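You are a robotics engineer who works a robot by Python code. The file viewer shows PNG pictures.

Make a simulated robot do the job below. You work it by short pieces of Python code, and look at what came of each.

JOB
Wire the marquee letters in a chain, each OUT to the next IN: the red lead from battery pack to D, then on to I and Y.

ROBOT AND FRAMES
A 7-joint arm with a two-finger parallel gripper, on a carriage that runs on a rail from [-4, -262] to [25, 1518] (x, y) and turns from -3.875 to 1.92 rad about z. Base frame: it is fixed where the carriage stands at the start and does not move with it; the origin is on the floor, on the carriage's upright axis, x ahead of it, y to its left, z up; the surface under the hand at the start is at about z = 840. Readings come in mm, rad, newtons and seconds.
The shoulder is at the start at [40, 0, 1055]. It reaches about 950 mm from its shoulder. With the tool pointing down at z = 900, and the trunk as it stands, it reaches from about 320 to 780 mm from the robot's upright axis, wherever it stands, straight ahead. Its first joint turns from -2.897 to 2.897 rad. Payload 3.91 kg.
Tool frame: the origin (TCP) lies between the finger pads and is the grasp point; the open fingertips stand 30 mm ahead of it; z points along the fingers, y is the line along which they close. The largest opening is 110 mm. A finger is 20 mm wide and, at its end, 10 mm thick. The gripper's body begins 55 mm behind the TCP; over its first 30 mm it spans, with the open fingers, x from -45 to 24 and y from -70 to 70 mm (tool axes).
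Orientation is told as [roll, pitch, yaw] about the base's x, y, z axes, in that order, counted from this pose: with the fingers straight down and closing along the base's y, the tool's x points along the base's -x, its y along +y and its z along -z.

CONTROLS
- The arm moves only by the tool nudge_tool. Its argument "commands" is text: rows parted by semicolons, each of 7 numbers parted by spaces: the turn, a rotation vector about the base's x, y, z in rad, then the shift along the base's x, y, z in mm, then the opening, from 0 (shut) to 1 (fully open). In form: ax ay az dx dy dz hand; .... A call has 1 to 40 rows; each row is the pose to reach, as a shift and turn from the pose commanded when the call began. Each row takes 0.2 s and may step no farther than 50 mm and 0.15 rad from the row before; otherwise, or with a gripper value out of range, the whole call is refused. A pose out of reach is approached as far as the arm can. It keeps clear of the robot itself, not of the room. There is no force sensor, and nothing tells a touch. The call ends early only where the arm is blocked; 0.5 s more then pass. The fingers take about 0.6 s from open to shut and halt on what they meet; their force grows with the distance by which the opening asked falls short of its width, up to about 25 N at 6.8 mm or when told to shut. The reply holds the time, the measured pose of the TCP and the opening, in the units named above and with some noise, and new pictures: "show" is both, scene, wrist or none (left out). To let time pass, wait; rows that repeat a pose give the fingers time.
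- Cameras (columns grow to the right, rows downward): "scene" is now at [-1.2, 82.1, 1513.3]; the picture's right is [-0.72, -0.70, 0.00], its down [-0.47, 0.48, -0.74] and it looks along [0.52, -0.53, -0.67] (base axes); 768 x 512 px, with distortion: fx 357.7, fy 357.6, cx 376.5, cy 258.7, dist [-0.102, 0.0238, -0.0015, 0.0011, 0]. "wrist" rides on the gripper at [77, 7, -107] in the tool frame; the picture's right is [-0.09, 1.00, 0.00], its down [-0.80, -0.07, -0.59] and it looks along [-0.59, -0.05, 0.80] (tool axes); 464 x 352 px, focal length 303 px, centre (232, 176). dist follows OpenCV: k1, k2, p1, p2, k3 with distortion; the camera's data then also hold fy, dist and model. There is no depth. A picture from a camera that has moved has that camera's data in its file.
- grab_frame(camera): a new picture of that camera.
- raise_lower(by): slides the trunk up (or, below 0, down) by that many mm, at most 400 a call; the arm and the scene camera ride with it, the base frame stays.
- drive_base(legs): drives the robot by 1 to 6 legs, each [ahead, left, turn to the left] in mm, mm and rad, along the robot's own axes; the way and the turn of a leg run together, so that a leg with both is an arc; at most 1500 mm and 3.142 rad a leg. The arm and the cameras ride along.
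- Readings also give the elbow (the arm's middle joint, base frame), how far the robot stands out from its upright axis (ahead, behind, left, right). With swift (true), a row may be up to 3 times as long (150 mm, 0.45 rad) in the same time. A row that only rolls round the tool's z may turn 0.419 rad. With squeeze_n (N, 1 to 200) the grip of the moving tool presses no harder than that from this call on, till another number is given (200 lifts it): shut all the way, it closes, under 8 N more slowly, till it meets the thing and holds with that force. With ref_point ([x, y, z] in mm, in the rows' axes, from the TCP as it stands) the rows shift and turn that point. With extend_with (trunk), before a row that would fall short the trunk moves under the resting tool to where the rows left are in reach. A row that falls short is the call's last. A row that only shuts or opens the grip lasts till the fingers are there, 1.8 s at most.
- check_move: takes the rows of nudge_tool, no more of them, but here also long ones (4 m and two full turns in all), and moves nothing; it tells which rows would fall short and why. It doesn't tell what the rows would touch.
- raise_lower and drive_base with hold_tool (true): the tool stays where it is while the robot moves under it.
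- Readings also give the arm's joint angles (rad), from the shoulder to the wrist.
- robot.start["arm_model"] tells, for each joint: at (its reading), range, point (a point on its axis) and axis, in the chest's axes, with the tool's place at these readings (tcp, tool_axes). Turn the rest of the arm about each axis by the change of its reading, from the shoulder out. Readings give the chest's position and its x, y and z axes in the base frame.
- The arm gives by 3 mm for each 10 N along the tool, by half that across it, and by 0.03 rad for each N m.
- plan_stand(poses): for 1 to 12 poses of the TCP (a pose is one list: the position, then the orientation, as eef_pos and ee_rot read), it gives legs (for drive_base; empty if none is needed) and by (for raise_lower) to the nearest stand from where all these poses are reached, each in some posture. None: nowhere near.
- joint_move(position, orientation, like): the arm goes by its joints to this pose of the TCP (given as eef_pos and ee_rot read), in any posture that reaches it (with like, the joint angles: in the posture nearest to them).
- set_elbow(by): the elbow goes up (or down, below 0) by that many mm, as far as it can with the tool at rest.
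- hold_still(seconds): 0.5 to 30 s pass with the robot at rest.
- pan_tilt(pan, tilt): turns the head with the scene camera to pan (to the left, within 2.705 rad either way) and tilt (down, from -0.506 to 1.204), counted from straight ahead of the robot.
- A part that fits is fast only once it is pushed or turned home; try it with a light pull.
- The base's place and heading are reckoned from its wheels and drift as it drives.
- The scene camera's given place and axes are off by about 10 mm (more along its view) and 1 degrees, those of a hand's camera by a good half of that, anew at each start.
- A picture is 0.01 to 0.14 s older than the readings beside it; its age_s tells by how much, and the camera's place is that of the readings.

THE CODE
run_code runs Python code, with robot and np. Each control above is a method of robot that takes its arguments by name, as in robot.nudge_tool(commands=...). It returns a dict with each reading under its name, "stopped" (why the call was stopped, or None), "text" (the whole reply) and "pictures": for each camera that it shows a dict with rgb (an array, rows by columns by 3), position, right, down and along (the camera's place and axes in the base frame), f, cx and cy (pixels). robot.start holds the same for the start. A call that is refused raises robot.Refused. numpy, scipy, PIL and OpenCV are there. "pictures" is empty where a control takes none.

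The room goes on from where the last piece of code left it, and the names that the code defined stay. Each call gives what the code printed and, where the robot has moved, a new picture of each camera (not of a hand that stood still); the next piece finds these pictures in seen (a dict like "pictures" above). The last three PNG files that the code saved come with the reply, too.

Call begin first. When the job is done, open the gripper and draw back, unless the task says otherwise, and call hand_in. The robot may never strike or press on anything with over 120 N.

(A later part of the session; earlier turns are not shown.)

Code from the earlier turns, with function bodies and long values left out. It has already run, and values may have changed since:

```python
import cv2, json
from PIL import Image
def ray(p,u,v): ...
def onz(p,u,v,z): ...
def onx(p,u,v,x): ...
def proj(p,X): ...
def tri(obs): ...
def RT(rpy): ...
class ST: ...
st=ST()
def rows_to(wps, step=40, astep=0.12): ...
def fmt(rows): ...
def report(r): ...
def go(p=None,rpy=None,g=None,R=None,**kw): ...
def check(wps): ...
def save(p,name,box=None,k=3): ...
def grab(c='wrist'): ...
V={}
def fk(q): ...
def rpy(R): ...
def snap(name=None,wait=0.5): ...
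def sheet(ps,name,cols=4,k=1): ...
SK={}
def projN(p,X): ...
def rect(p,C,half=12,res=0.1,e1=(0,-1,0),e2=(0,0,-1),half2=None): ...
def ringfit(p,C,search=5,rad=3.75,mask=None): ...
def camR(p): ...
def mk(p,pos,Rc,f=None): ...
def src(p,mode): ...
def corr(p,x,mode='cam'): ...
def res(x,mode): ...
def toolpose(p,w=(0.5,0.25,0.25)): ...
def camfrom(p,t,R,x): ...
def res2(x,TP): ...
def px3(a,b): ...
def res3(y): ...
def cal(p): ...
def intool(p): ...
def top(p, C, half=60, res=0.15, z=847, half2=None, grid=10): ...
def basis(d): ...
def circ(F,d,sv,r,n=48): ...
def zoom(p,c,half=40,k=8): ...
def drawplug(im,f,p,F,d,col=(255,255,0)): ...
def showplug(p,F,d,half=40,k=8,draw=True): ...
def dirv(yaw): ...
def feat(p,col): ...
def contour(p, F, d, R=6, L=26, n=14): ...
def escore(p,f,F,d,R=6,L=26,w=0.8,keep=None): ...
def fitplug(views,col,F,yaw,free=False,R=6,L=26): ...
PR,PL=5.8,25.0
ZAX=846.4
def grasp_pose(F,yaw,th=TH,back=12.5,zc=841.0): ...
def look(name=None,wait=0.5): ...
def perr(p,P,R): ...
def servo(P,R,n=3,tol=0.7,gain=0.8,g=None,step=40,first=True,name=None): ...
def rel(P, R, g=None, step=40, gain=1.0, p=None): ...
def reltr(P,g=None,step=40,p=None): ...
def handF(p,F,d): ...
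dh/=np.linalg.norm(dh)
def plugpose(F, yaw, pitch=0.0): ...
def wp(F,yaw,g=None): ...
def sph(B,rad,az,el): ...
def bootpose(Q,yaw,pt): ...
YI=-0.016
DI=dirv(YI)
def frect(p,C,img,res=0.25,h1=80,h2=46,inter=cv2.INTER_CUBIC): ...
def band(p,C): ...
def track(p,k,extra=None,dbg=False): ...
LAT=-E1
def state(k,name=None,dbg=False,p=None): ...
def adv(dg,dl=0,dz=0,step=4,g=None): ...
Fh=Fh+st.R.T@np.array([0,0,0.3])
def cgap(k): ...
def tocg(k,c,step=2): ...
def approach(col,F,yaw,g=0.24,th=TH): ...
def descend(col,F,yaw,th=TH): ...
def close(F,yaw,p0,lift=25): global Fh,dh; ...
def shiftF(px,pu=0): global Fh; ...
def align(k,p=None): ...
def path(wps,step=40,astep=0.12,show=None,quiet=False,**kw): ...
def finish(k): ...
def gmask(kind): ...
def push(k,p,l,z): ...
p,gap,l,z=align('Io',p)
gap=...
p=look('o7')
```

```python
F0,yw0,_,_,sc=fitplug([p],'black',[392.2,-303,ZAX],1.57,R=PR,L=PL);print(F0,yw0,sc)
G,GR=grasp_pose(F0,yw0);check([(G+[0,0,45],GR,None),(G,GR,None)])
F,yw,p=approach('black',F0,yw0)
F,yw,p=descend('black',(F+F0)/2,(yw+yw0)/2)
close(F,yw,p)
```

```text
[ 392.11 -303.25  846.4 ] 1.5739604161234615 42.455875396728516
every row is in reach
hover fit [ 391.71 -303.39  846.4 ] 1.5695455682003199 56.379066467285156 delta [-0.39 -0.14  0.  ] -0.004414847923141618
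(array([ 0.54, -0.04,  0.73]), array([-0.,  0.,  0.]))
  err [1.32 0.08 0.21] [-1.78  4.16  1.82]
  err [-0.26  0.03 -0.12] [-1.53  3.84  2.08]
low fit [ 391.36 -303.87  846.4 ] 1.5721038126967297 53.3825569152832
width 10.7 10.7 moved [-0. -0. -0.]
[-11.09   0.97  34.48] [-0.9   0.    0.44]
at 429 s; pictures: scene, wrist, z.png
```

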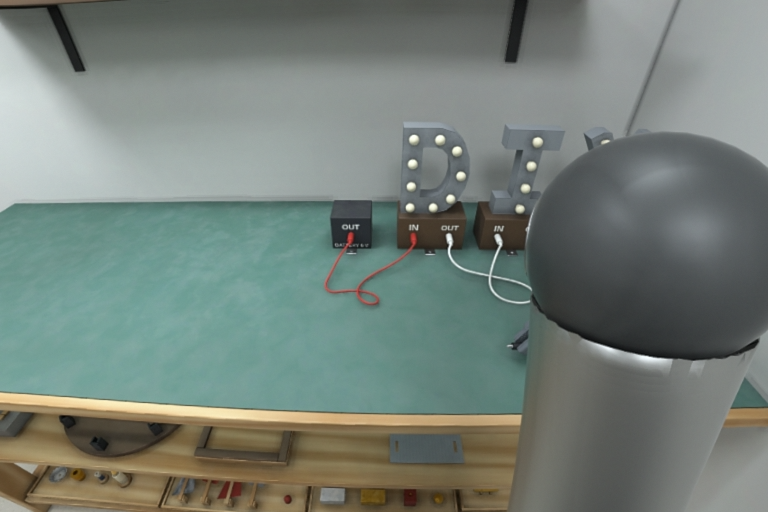

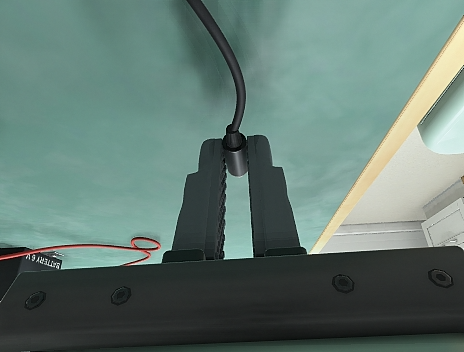

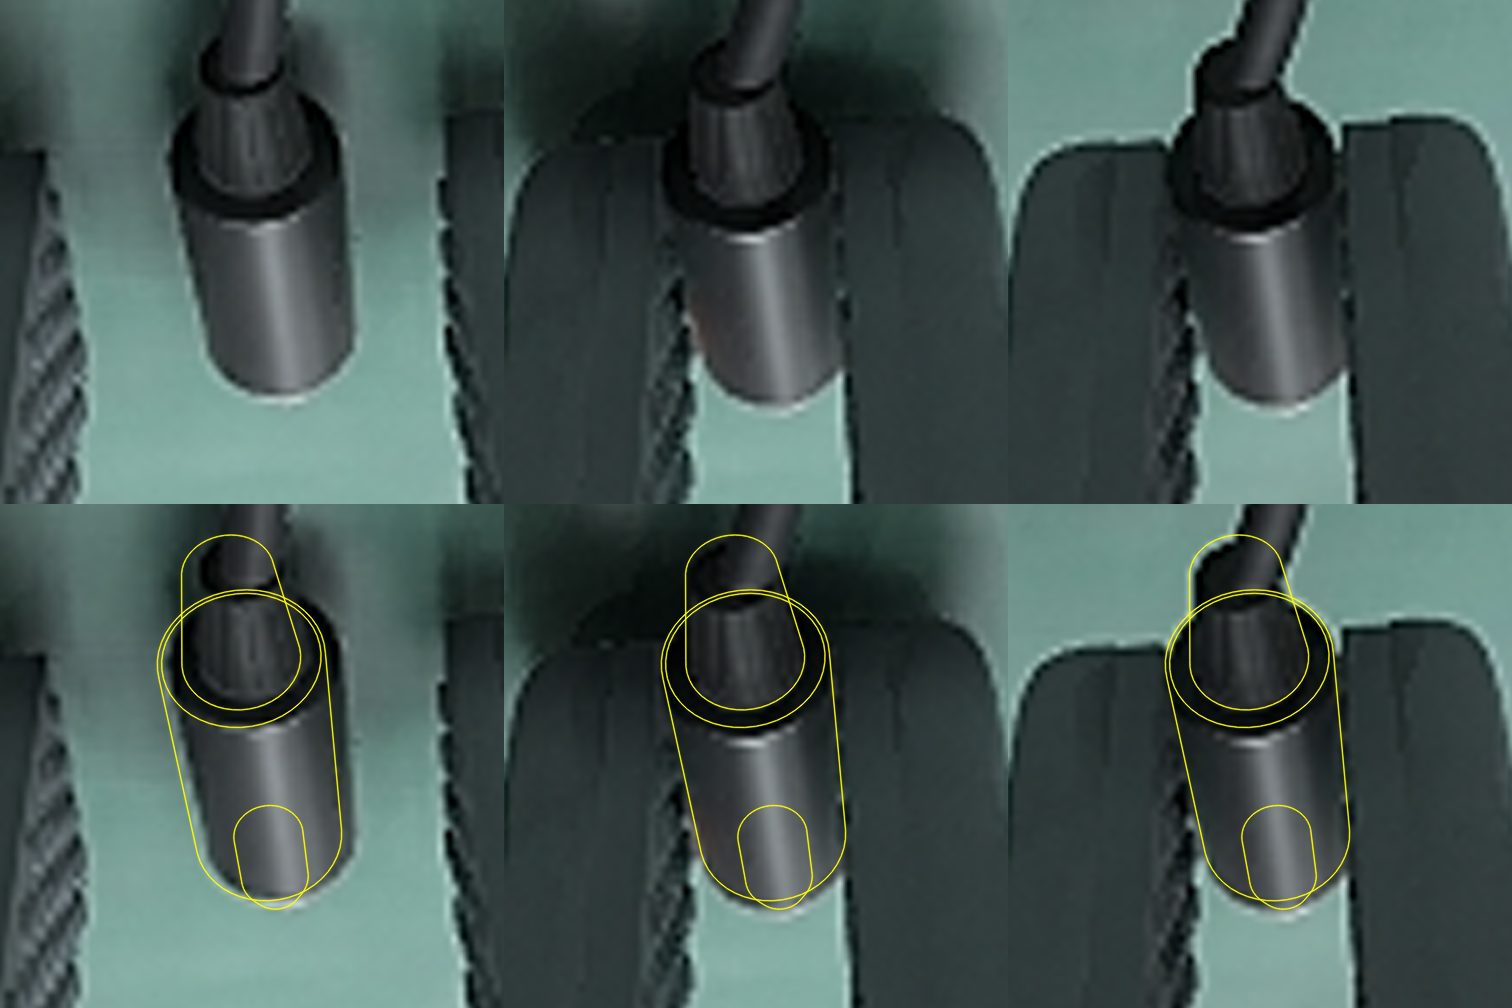

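```python
shiftF(0.7)
wps=[wp([440,-330,925],1.2),wp([540,-420,945],0.5),wp([610,-530,915],0.0),wp(SK['Yi']-40*DI,YI)]
check(wps+[wp(SK['Yi']+7*DI,YI)])
r=path(wps,step=18,astep=0.08);print(r['elbow'],r['stands out'])
p,gap,l,z=state('Yi',dbg=True);print(ringfit(p,SK['Yi'],3)[1:],SK['Yi'])
sheet([showplug(intool(q),Fh,dh,36,7,dr) for dr in (True,) for q in (V['lift'],p)],'z.png',2)
```

```text
every row is in reach
t 434.3 pos [624.6, -543.8, 905.2] rot [0.003, -0.463, -0.023] w 10.7 stopped None | cmd [ 625.66 -543.14  905.48] | q [-0.091, 0.862, -1.175, 1.375, 1.216, 1.199, -1.161]
[336.6, -241.0, 1119.7] [650.0, 209.0, 1962.0, 368.0]
gap 41.04  tip lat -0.65 up 0.03 | trk [-0.14  0.18] 0.97 | yaw -5 pitch 5 | cmdgap 40.00 w 10.7
(0.8686498403549194, array([ 691.16, -544.29,  879.83])) [ 691.16 -544.19  879.63]
at 435 s; pictures: scene, wrist, trk.png, z.png
```

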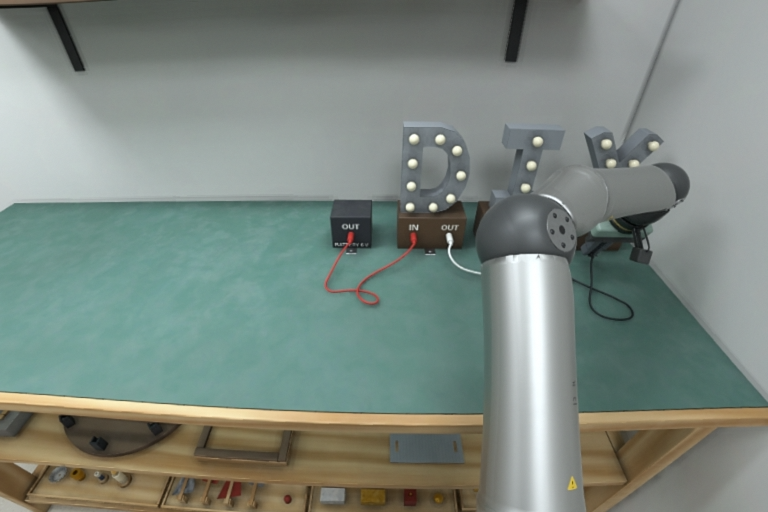

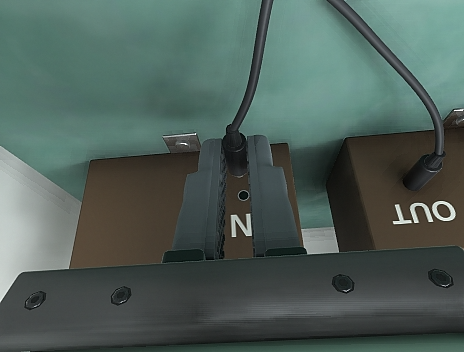

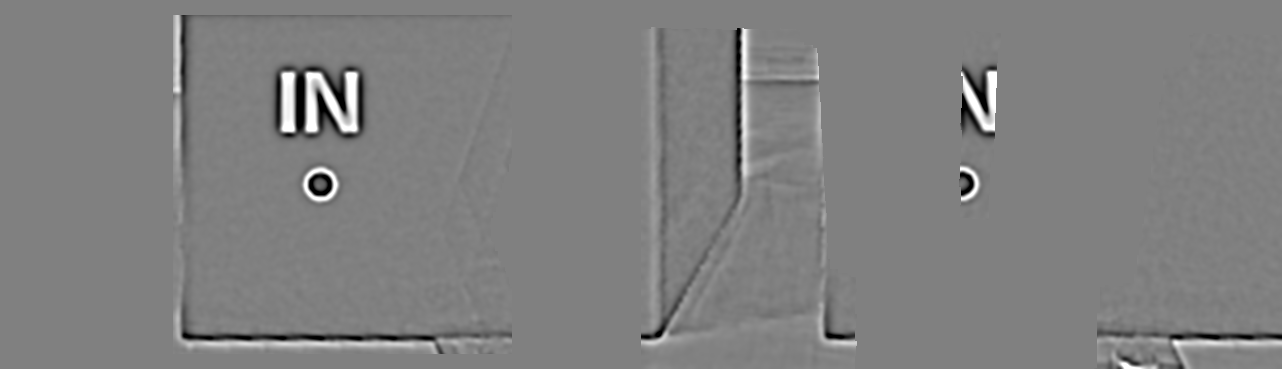

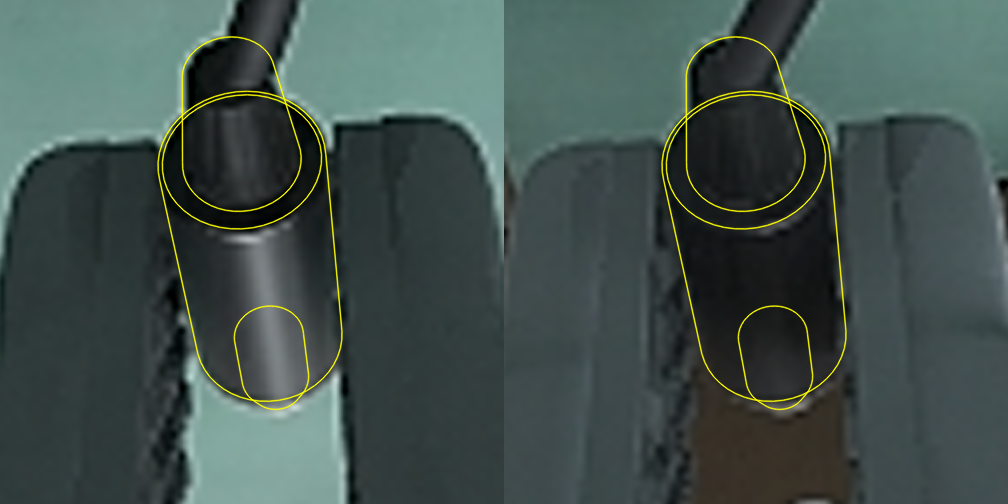

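```python
p,gap,l,z=align('Yi',p)
if abs(l)<0.6 and abs(z)<0.6 and gap<13.5: p,gap=push('Yi',p,l,z)
```

```text
gap 41.04  tip lat -0.65 up 0.03 | trk [-0.14  0.18] 0.97 | yaw -5 pitch 5 | cmdgap 40.00 w 10.7
gap 26.08  tip lat 0.49 up 0.23 | trk [0.52 0.37] 0.93 | yaw -4 pitch 6 | cmdgap 24.96 w 10.7
   ring [0.  0.6 0.4]
gap 14.27  tip lat -0.32 up -0.54 | trk [0.43 0.3 ] 0.91 | yaw -5 pitch 6 | cmdgap 13.38 w 10.7
gap 12.75  tip lat -0.86 up -0.12 | trk [0.35 0.66] 0.89 | yaw -5 pitch 6 | cmdgap 11.88 w 10.7
gap 12.27  tip lat 0.20 up 1.14 | trk [1.24 0.41] 0.91 | yaw -5 pitch 7 | cmdgap 10.63 w 10.7
gap 11.39  tip lat -0.08 up 0.66 | trk [ 0.17 -0.67] 0.92 | yaw -2 pitch 7 | cmdgap 9.86 w 10.7
gap 11.38  tip lat -0.08 up 0.67 | trk [ 0.19 -0.66] 0.91 | yaw -2 pitch 7 | cmdgap 9.86 w 10.7
gap 11.10  tip lat -0.19 up -0.89 | trk [0.49 0.09] 0.90 | yaw -3 pitch -1 | cmdgap 9.86 w 10.7
gap 10.92  tip lat 0.87 up -0.84 | trk [ 0.23 -0.27] 0.91 | yaw -2 pitch -1 | cmdgap 9.86 w 10.7
gap 11.06  tip lat -0.01 up -0.08 | trk [-0.02 -0.24] 0.90 | yaw -3 pitch -1 | cmdgap 9.86 w 10.7
gap 9.09  tip lat -0.02 up -0.65 | trk [0.81 0.73] 0.87 | yaw -2 pitch -5 | cmdgap 8.00 w 10.7
gap 7.96  tip lat -0.04 up -0.52 | trk [ 0.41 -0.08] 0.87 | yaw -3 pitch -9 | cmdgap 5.30 w 10.7
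gap 6.24  tip lat 0.05 up -0.16 | trk [ 0.8  -0.68] 0.87 | yaw -1 pitch -14 | cmdgap 2.30 w 10.7
gap 3.33  tip lat 0.01 up -0.66 | trk [0.23 0.33] 0.82 | yaw -3 pitch -11 | cmdgap -0.70 w 10.7
gap 1.53  tip lat -0.02 up -0.17 | trk [0.05 0.24] 0.85 | yaw 1 pitch -11 | cmdgap -3.00 w 10.7
gap 0.94  tip lat -0.03 up -0.58 | trk [0.18 0.09] 0.81 | yaw -2 pitch -21 | cmdgap -5.00 w 10.7
gap 0.90  tip lat -0.08 up -0.60 | trk [0.17 0.41] 0.80 | yaw -3 pitch -25 | cmdgap -6.80 w 10.7
at 453 s; pictures: scene, wrist, z.png
```

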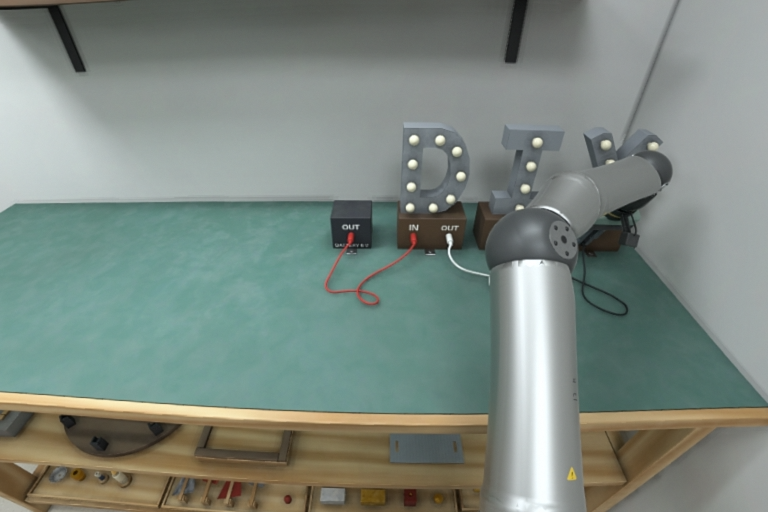

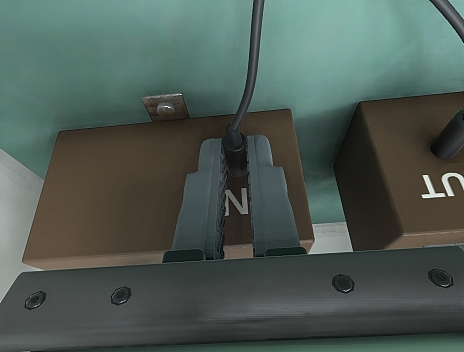

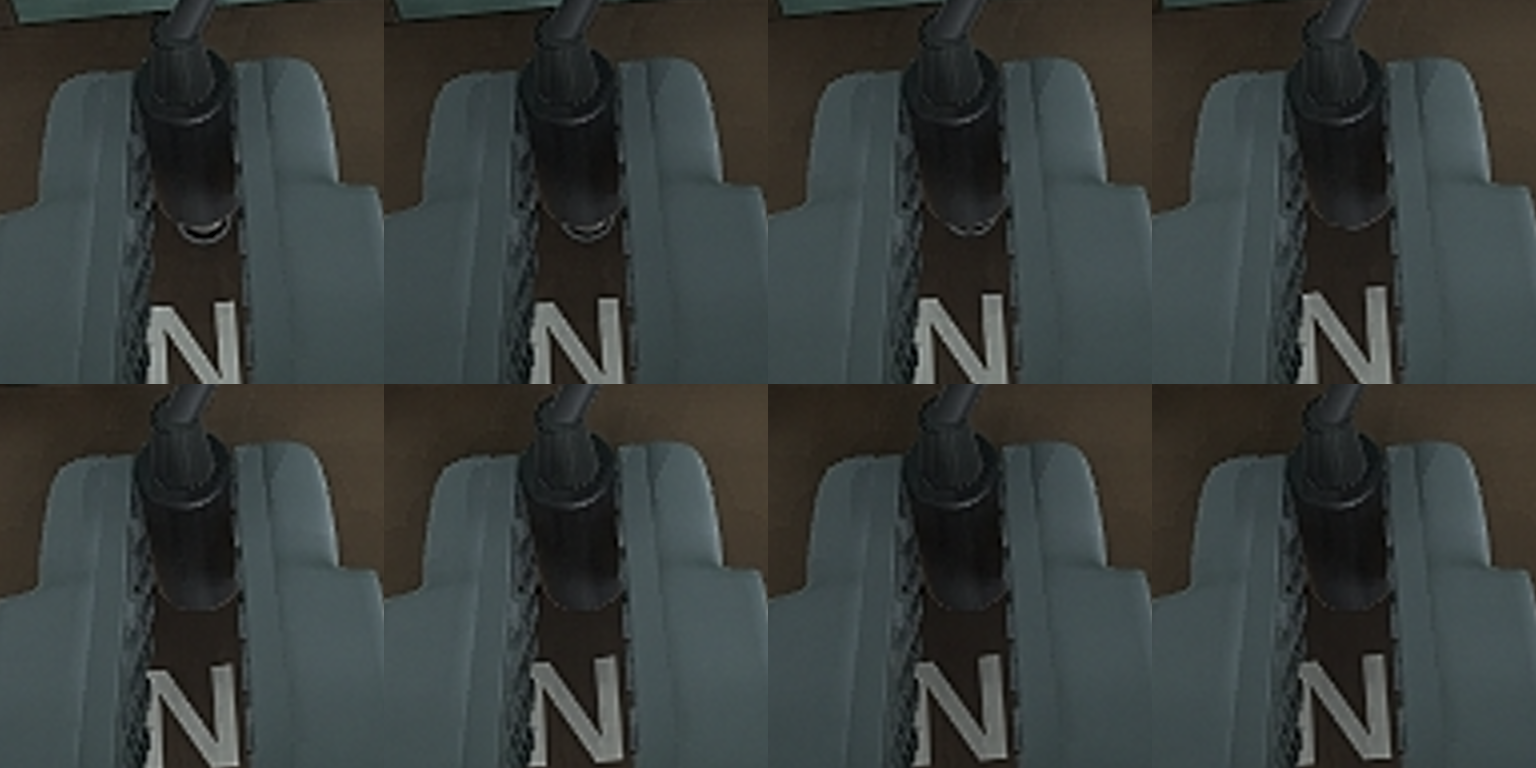

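```python
finish('Yi')
go([570,-450,985],[0,0,0],g=1.0,step=25,astep=0.1,quiet=True)
Rn=RT([0,0,-1.7])
check([([560,-450,970],RT([0,0,-0.8]),None),([595,-470,950],Rn,None)])
go([560,-450,970],[0,0,-0.8],step=25,astep=0.1,quiet=True)
go([595,-470,950],R=Rn,step=15,astep=0.1);p=look('v0');print(st.last['stands out'],st.last['elbow'])
```

```text
gap 1.51  tip lat 0.03 up -0.14 | trk [ 0.15 -0.04] 0.86 | yaw -3 pitch -6 | cmdgap 1.20 w 10.7
gap 0.85  tip lat -0.04 up -0.58 | trk [0.27 0.19] 0.81 | yaw -2 pitch -23 | cmdgap -6.00 w 10.7
gap 1.19  tip lat 0.00 up -0.29 | trk [0.53 0.16] 0.85 | yaw -2 pitch -10 | cmdgap -1.00 w 10.7
t 461.4 pos [615.0, -541.5, 971.5] rot [0.001, -0.456, -0.019] w 65.6 stopped None | cmd [ 614.67 -542.38  970.5 ] | q [-0.094, 0.81, -1.244, 1.29, 1.157, 1.314, -1.089]
every row is in reach
t 467.0 pos [593.7, -470.2, 951.3] rot [-0.002, -0.001, -1.704] w 109.5 stopped None | cmd [ 595. -470.  950.] | q [-0.206, 1.054, -1.545, 1.134, 1.082, 1.763, 0.738]
[668.0, 209.0, 1962.0, 293.0] [369.8, -202.8, 1072.6]
at 467 s; pictures: scene, wrist, z.png
```

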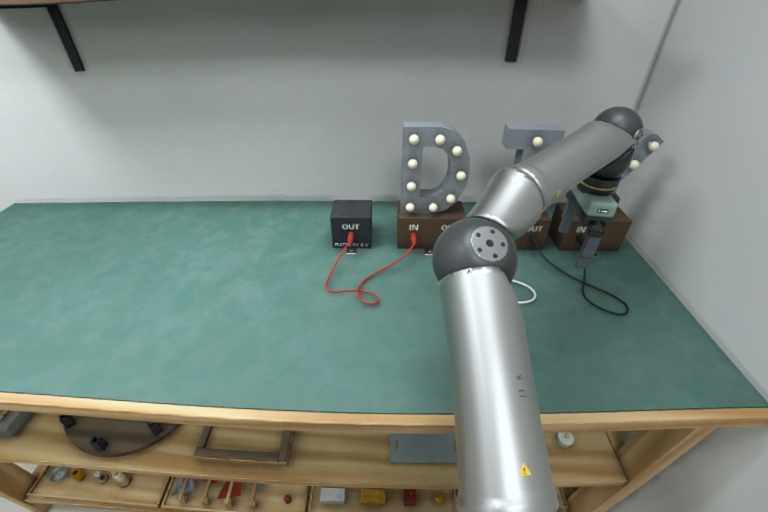

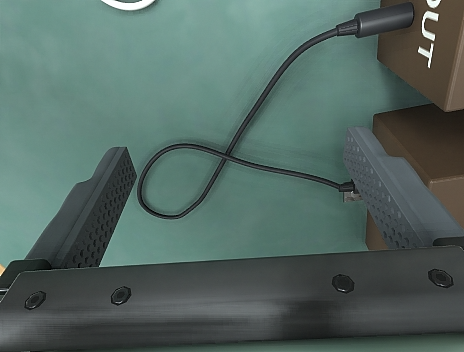

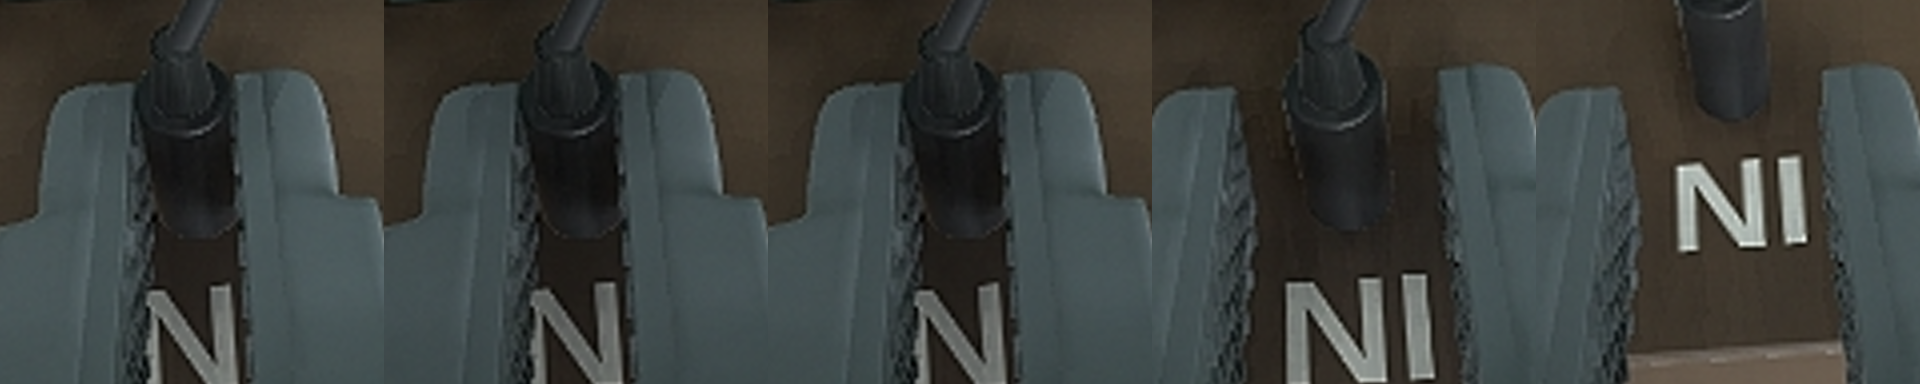

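```python
go(g=0.2,quiet=True)
ims=[];ims2=[]
for k,col in [('Yi','black'),('Io','black'),('Ii','white'),('Do','white'),('Di','red'),('B','red')]:
    go([SK[k][0]-101,SK[k][1]-8,950],R=Rn,step=25,quiet=True);p=look('v'+k)
    im=rect(p,SK[k]-18*DI,28,0.1,e1=DI,e2=-LAT,half2=14).copy()
    im2=im.copy()
    for sv in (0,-25.4,-35.4):
        u=int(round((28+18+sv)/0.1));cv2.line(im2,(u,0),(u,280),(255,255,0),1)
    cv2.putText(im,k,(5,25),0,0.8,(255,255,255),2)
    ims+= [im,im2]
    print(k,st.last['stands out'][0],st.last['elbow'])
sheet(ims,'z.png',2)
```

```text
Yi 652.0 [372.8, -280.8, 1063.6]
Io 653.0 [364.9, -171.3, 1074.7]
Ii 655.0 [345.0, -109.4, 1077.5]
Do 657.0 [305.4, -48.3, 1086.2]
Di 658.0 [280.7, -13.2, 1082.8]
B 661.0 [247.5, 21.0, 1077.1]
at 479 s; pictures: scene, wrist, z.png
```

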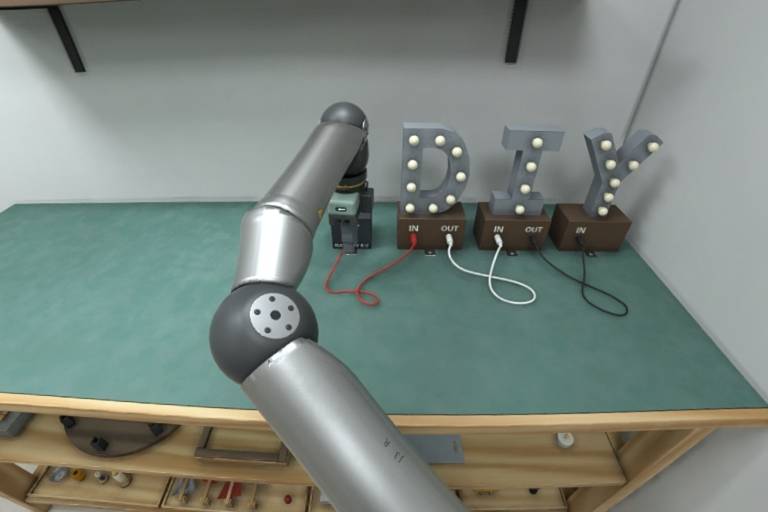

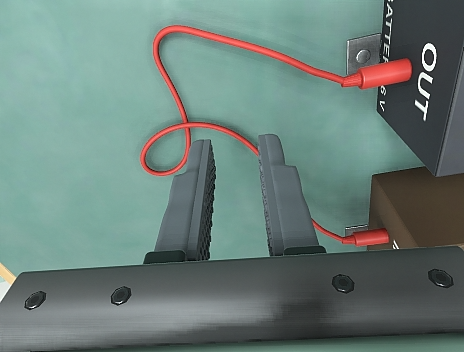

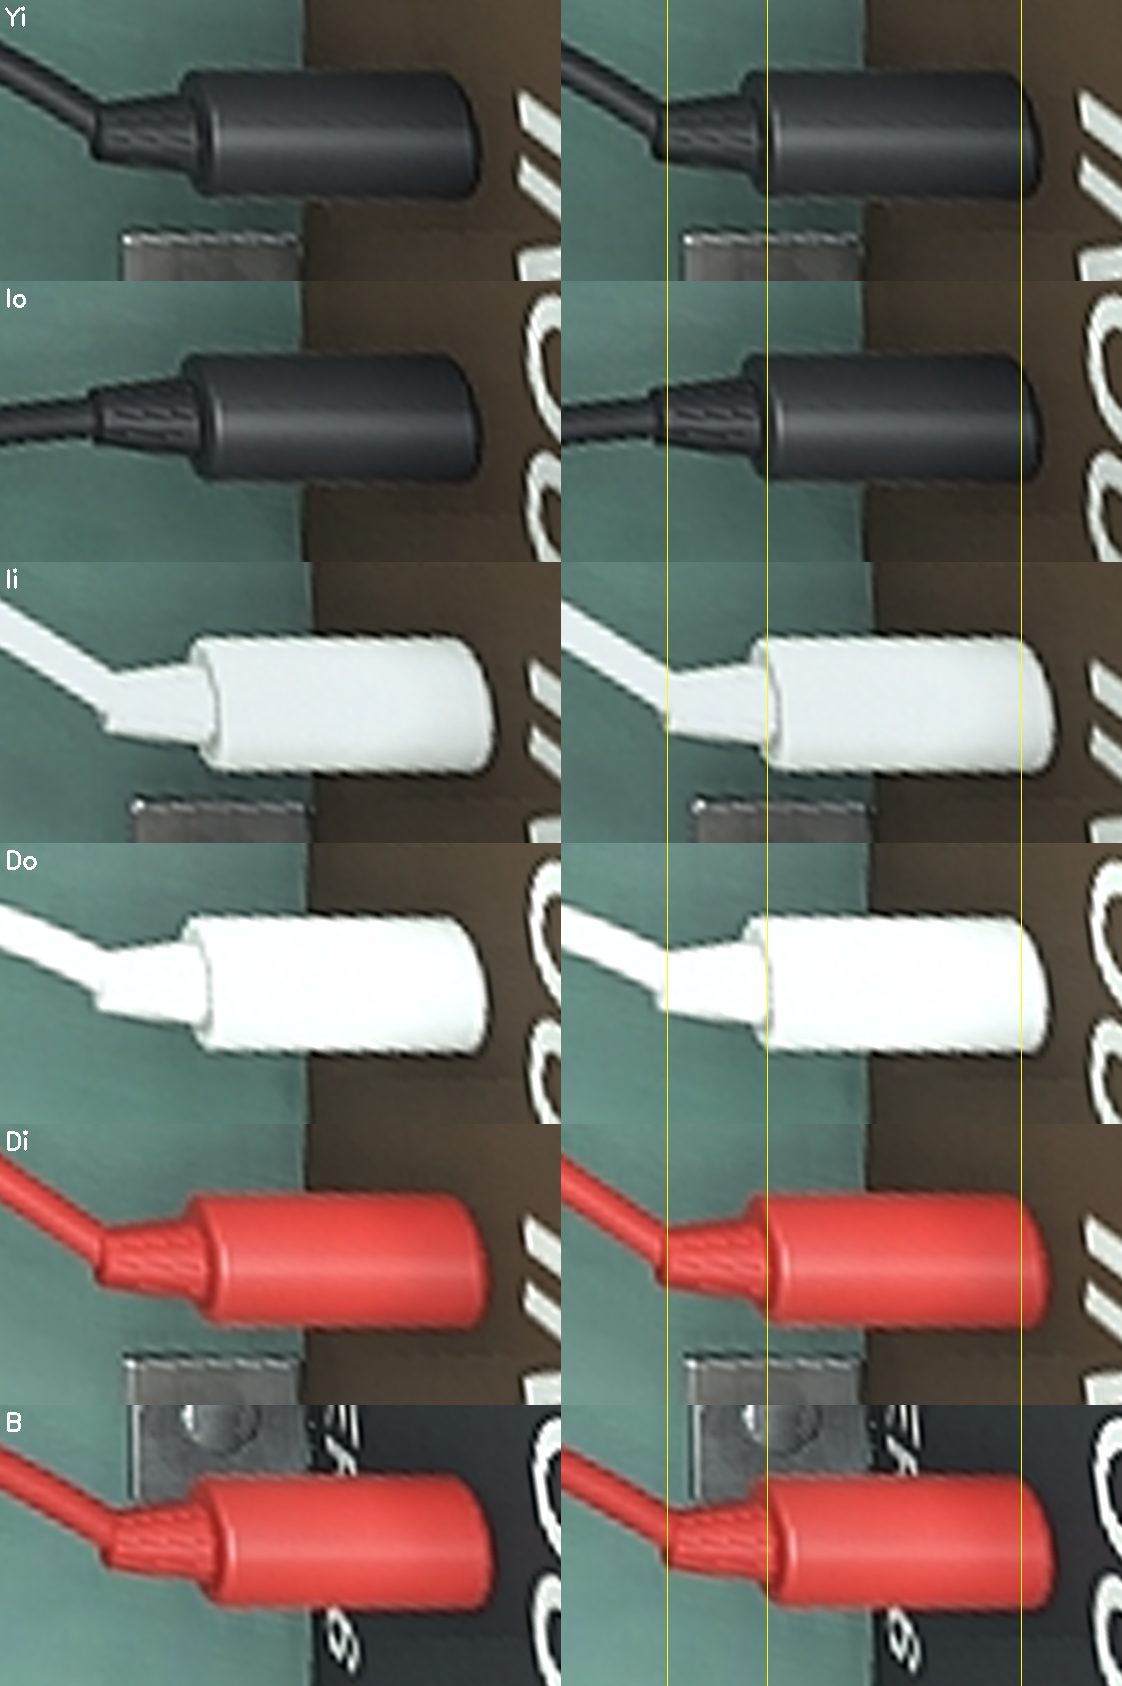

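```python
go([520,20,1020],R=Rn,step=25,quiet=True)
go([440,150,1080],[0,0,-0.3],g=1.0,step=25,astep=0.1)
r=robot.hold_still(seconds=3);print(r['text'])
S=robot.grab_frame(camera='scene')['pictures']['scene'];save(S,'z.png',(300,110,680,340),4)
```

```text
t 484.2 pos [437.5, 149.6, 1079.5] rot [-0.004, -0.003, -0.305] w 109.9 stopped None | cmd [ 440.  150. 1080.] | q [-1.36, 0.714, -1.309, 1.011, 0.709, 1.833, 0.656]
time_s: 487.2
eef_pos: [437.7, 149.6, 1079.3]
ee_rot: [-0.004, -0.003, -0.299]
gripper_width: 109.9
joint angles: [-1.358, 0.712, -1.307, 1.011, 0.707, 1.831, 0.648]
elbow: [124.6, 9.3, 1165.2]
trunk travel left (down, up): [-330.0, 260.0]
robot x, y, heading: [-2.6, -232.2, 0.001]
stands out: [491.0, 209.0, 1962.0, 242.0]
chest position: [-3.5, -232.8, 884.4]
chest axes: [[1.0, 0.0016, 0.0], [-0.0016, 1.0, 0.0], [0.0, 0.0, 1.0]]
head pan, tilt: [-0.002, 0.681]
at 487 s; pictures: scene, wrist, z.png
```

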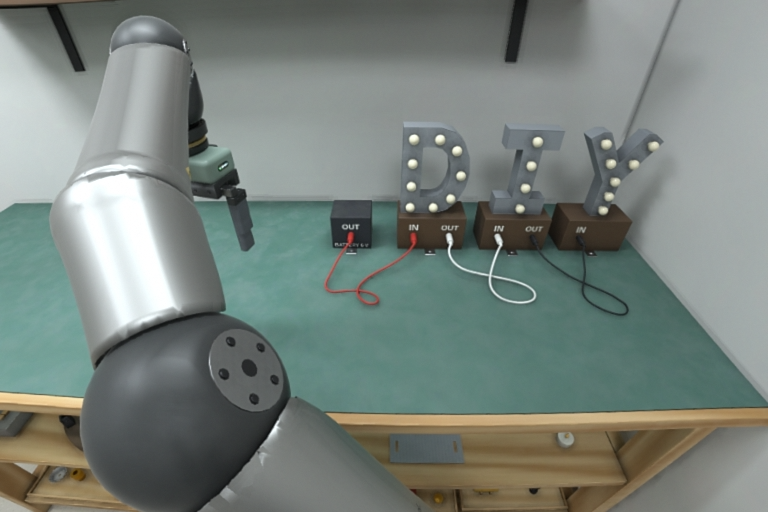

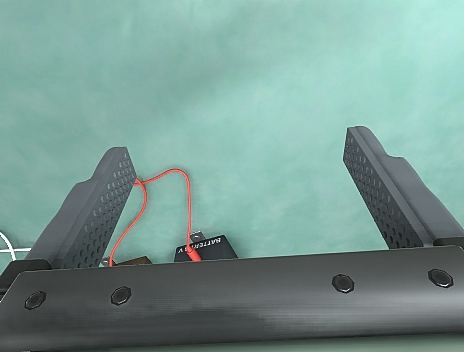

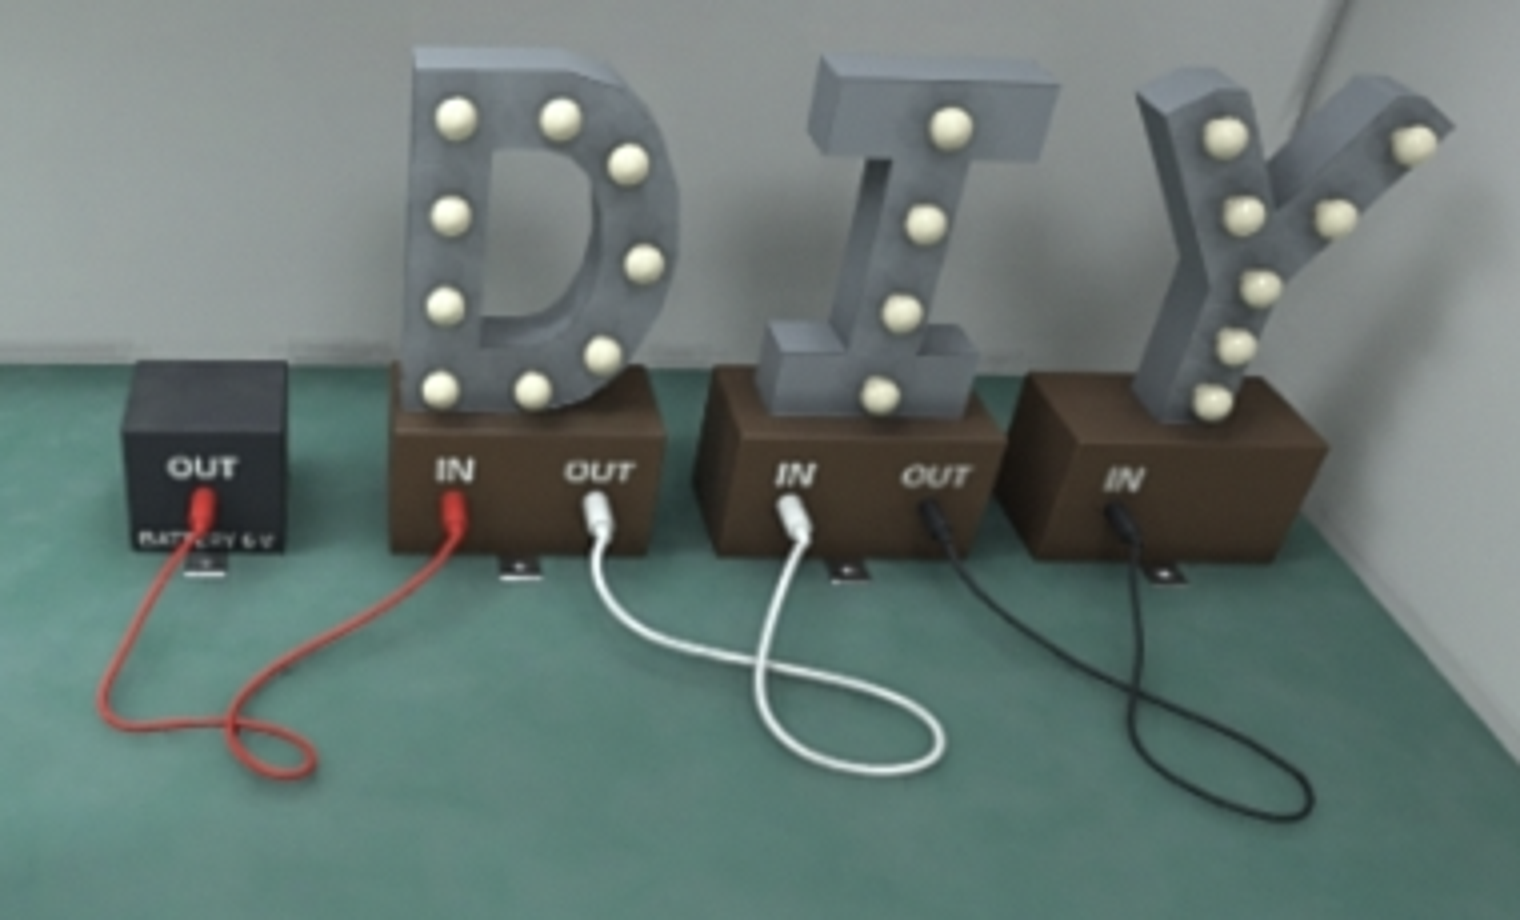

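Request:
hand_in()

```text
Handed in.
```

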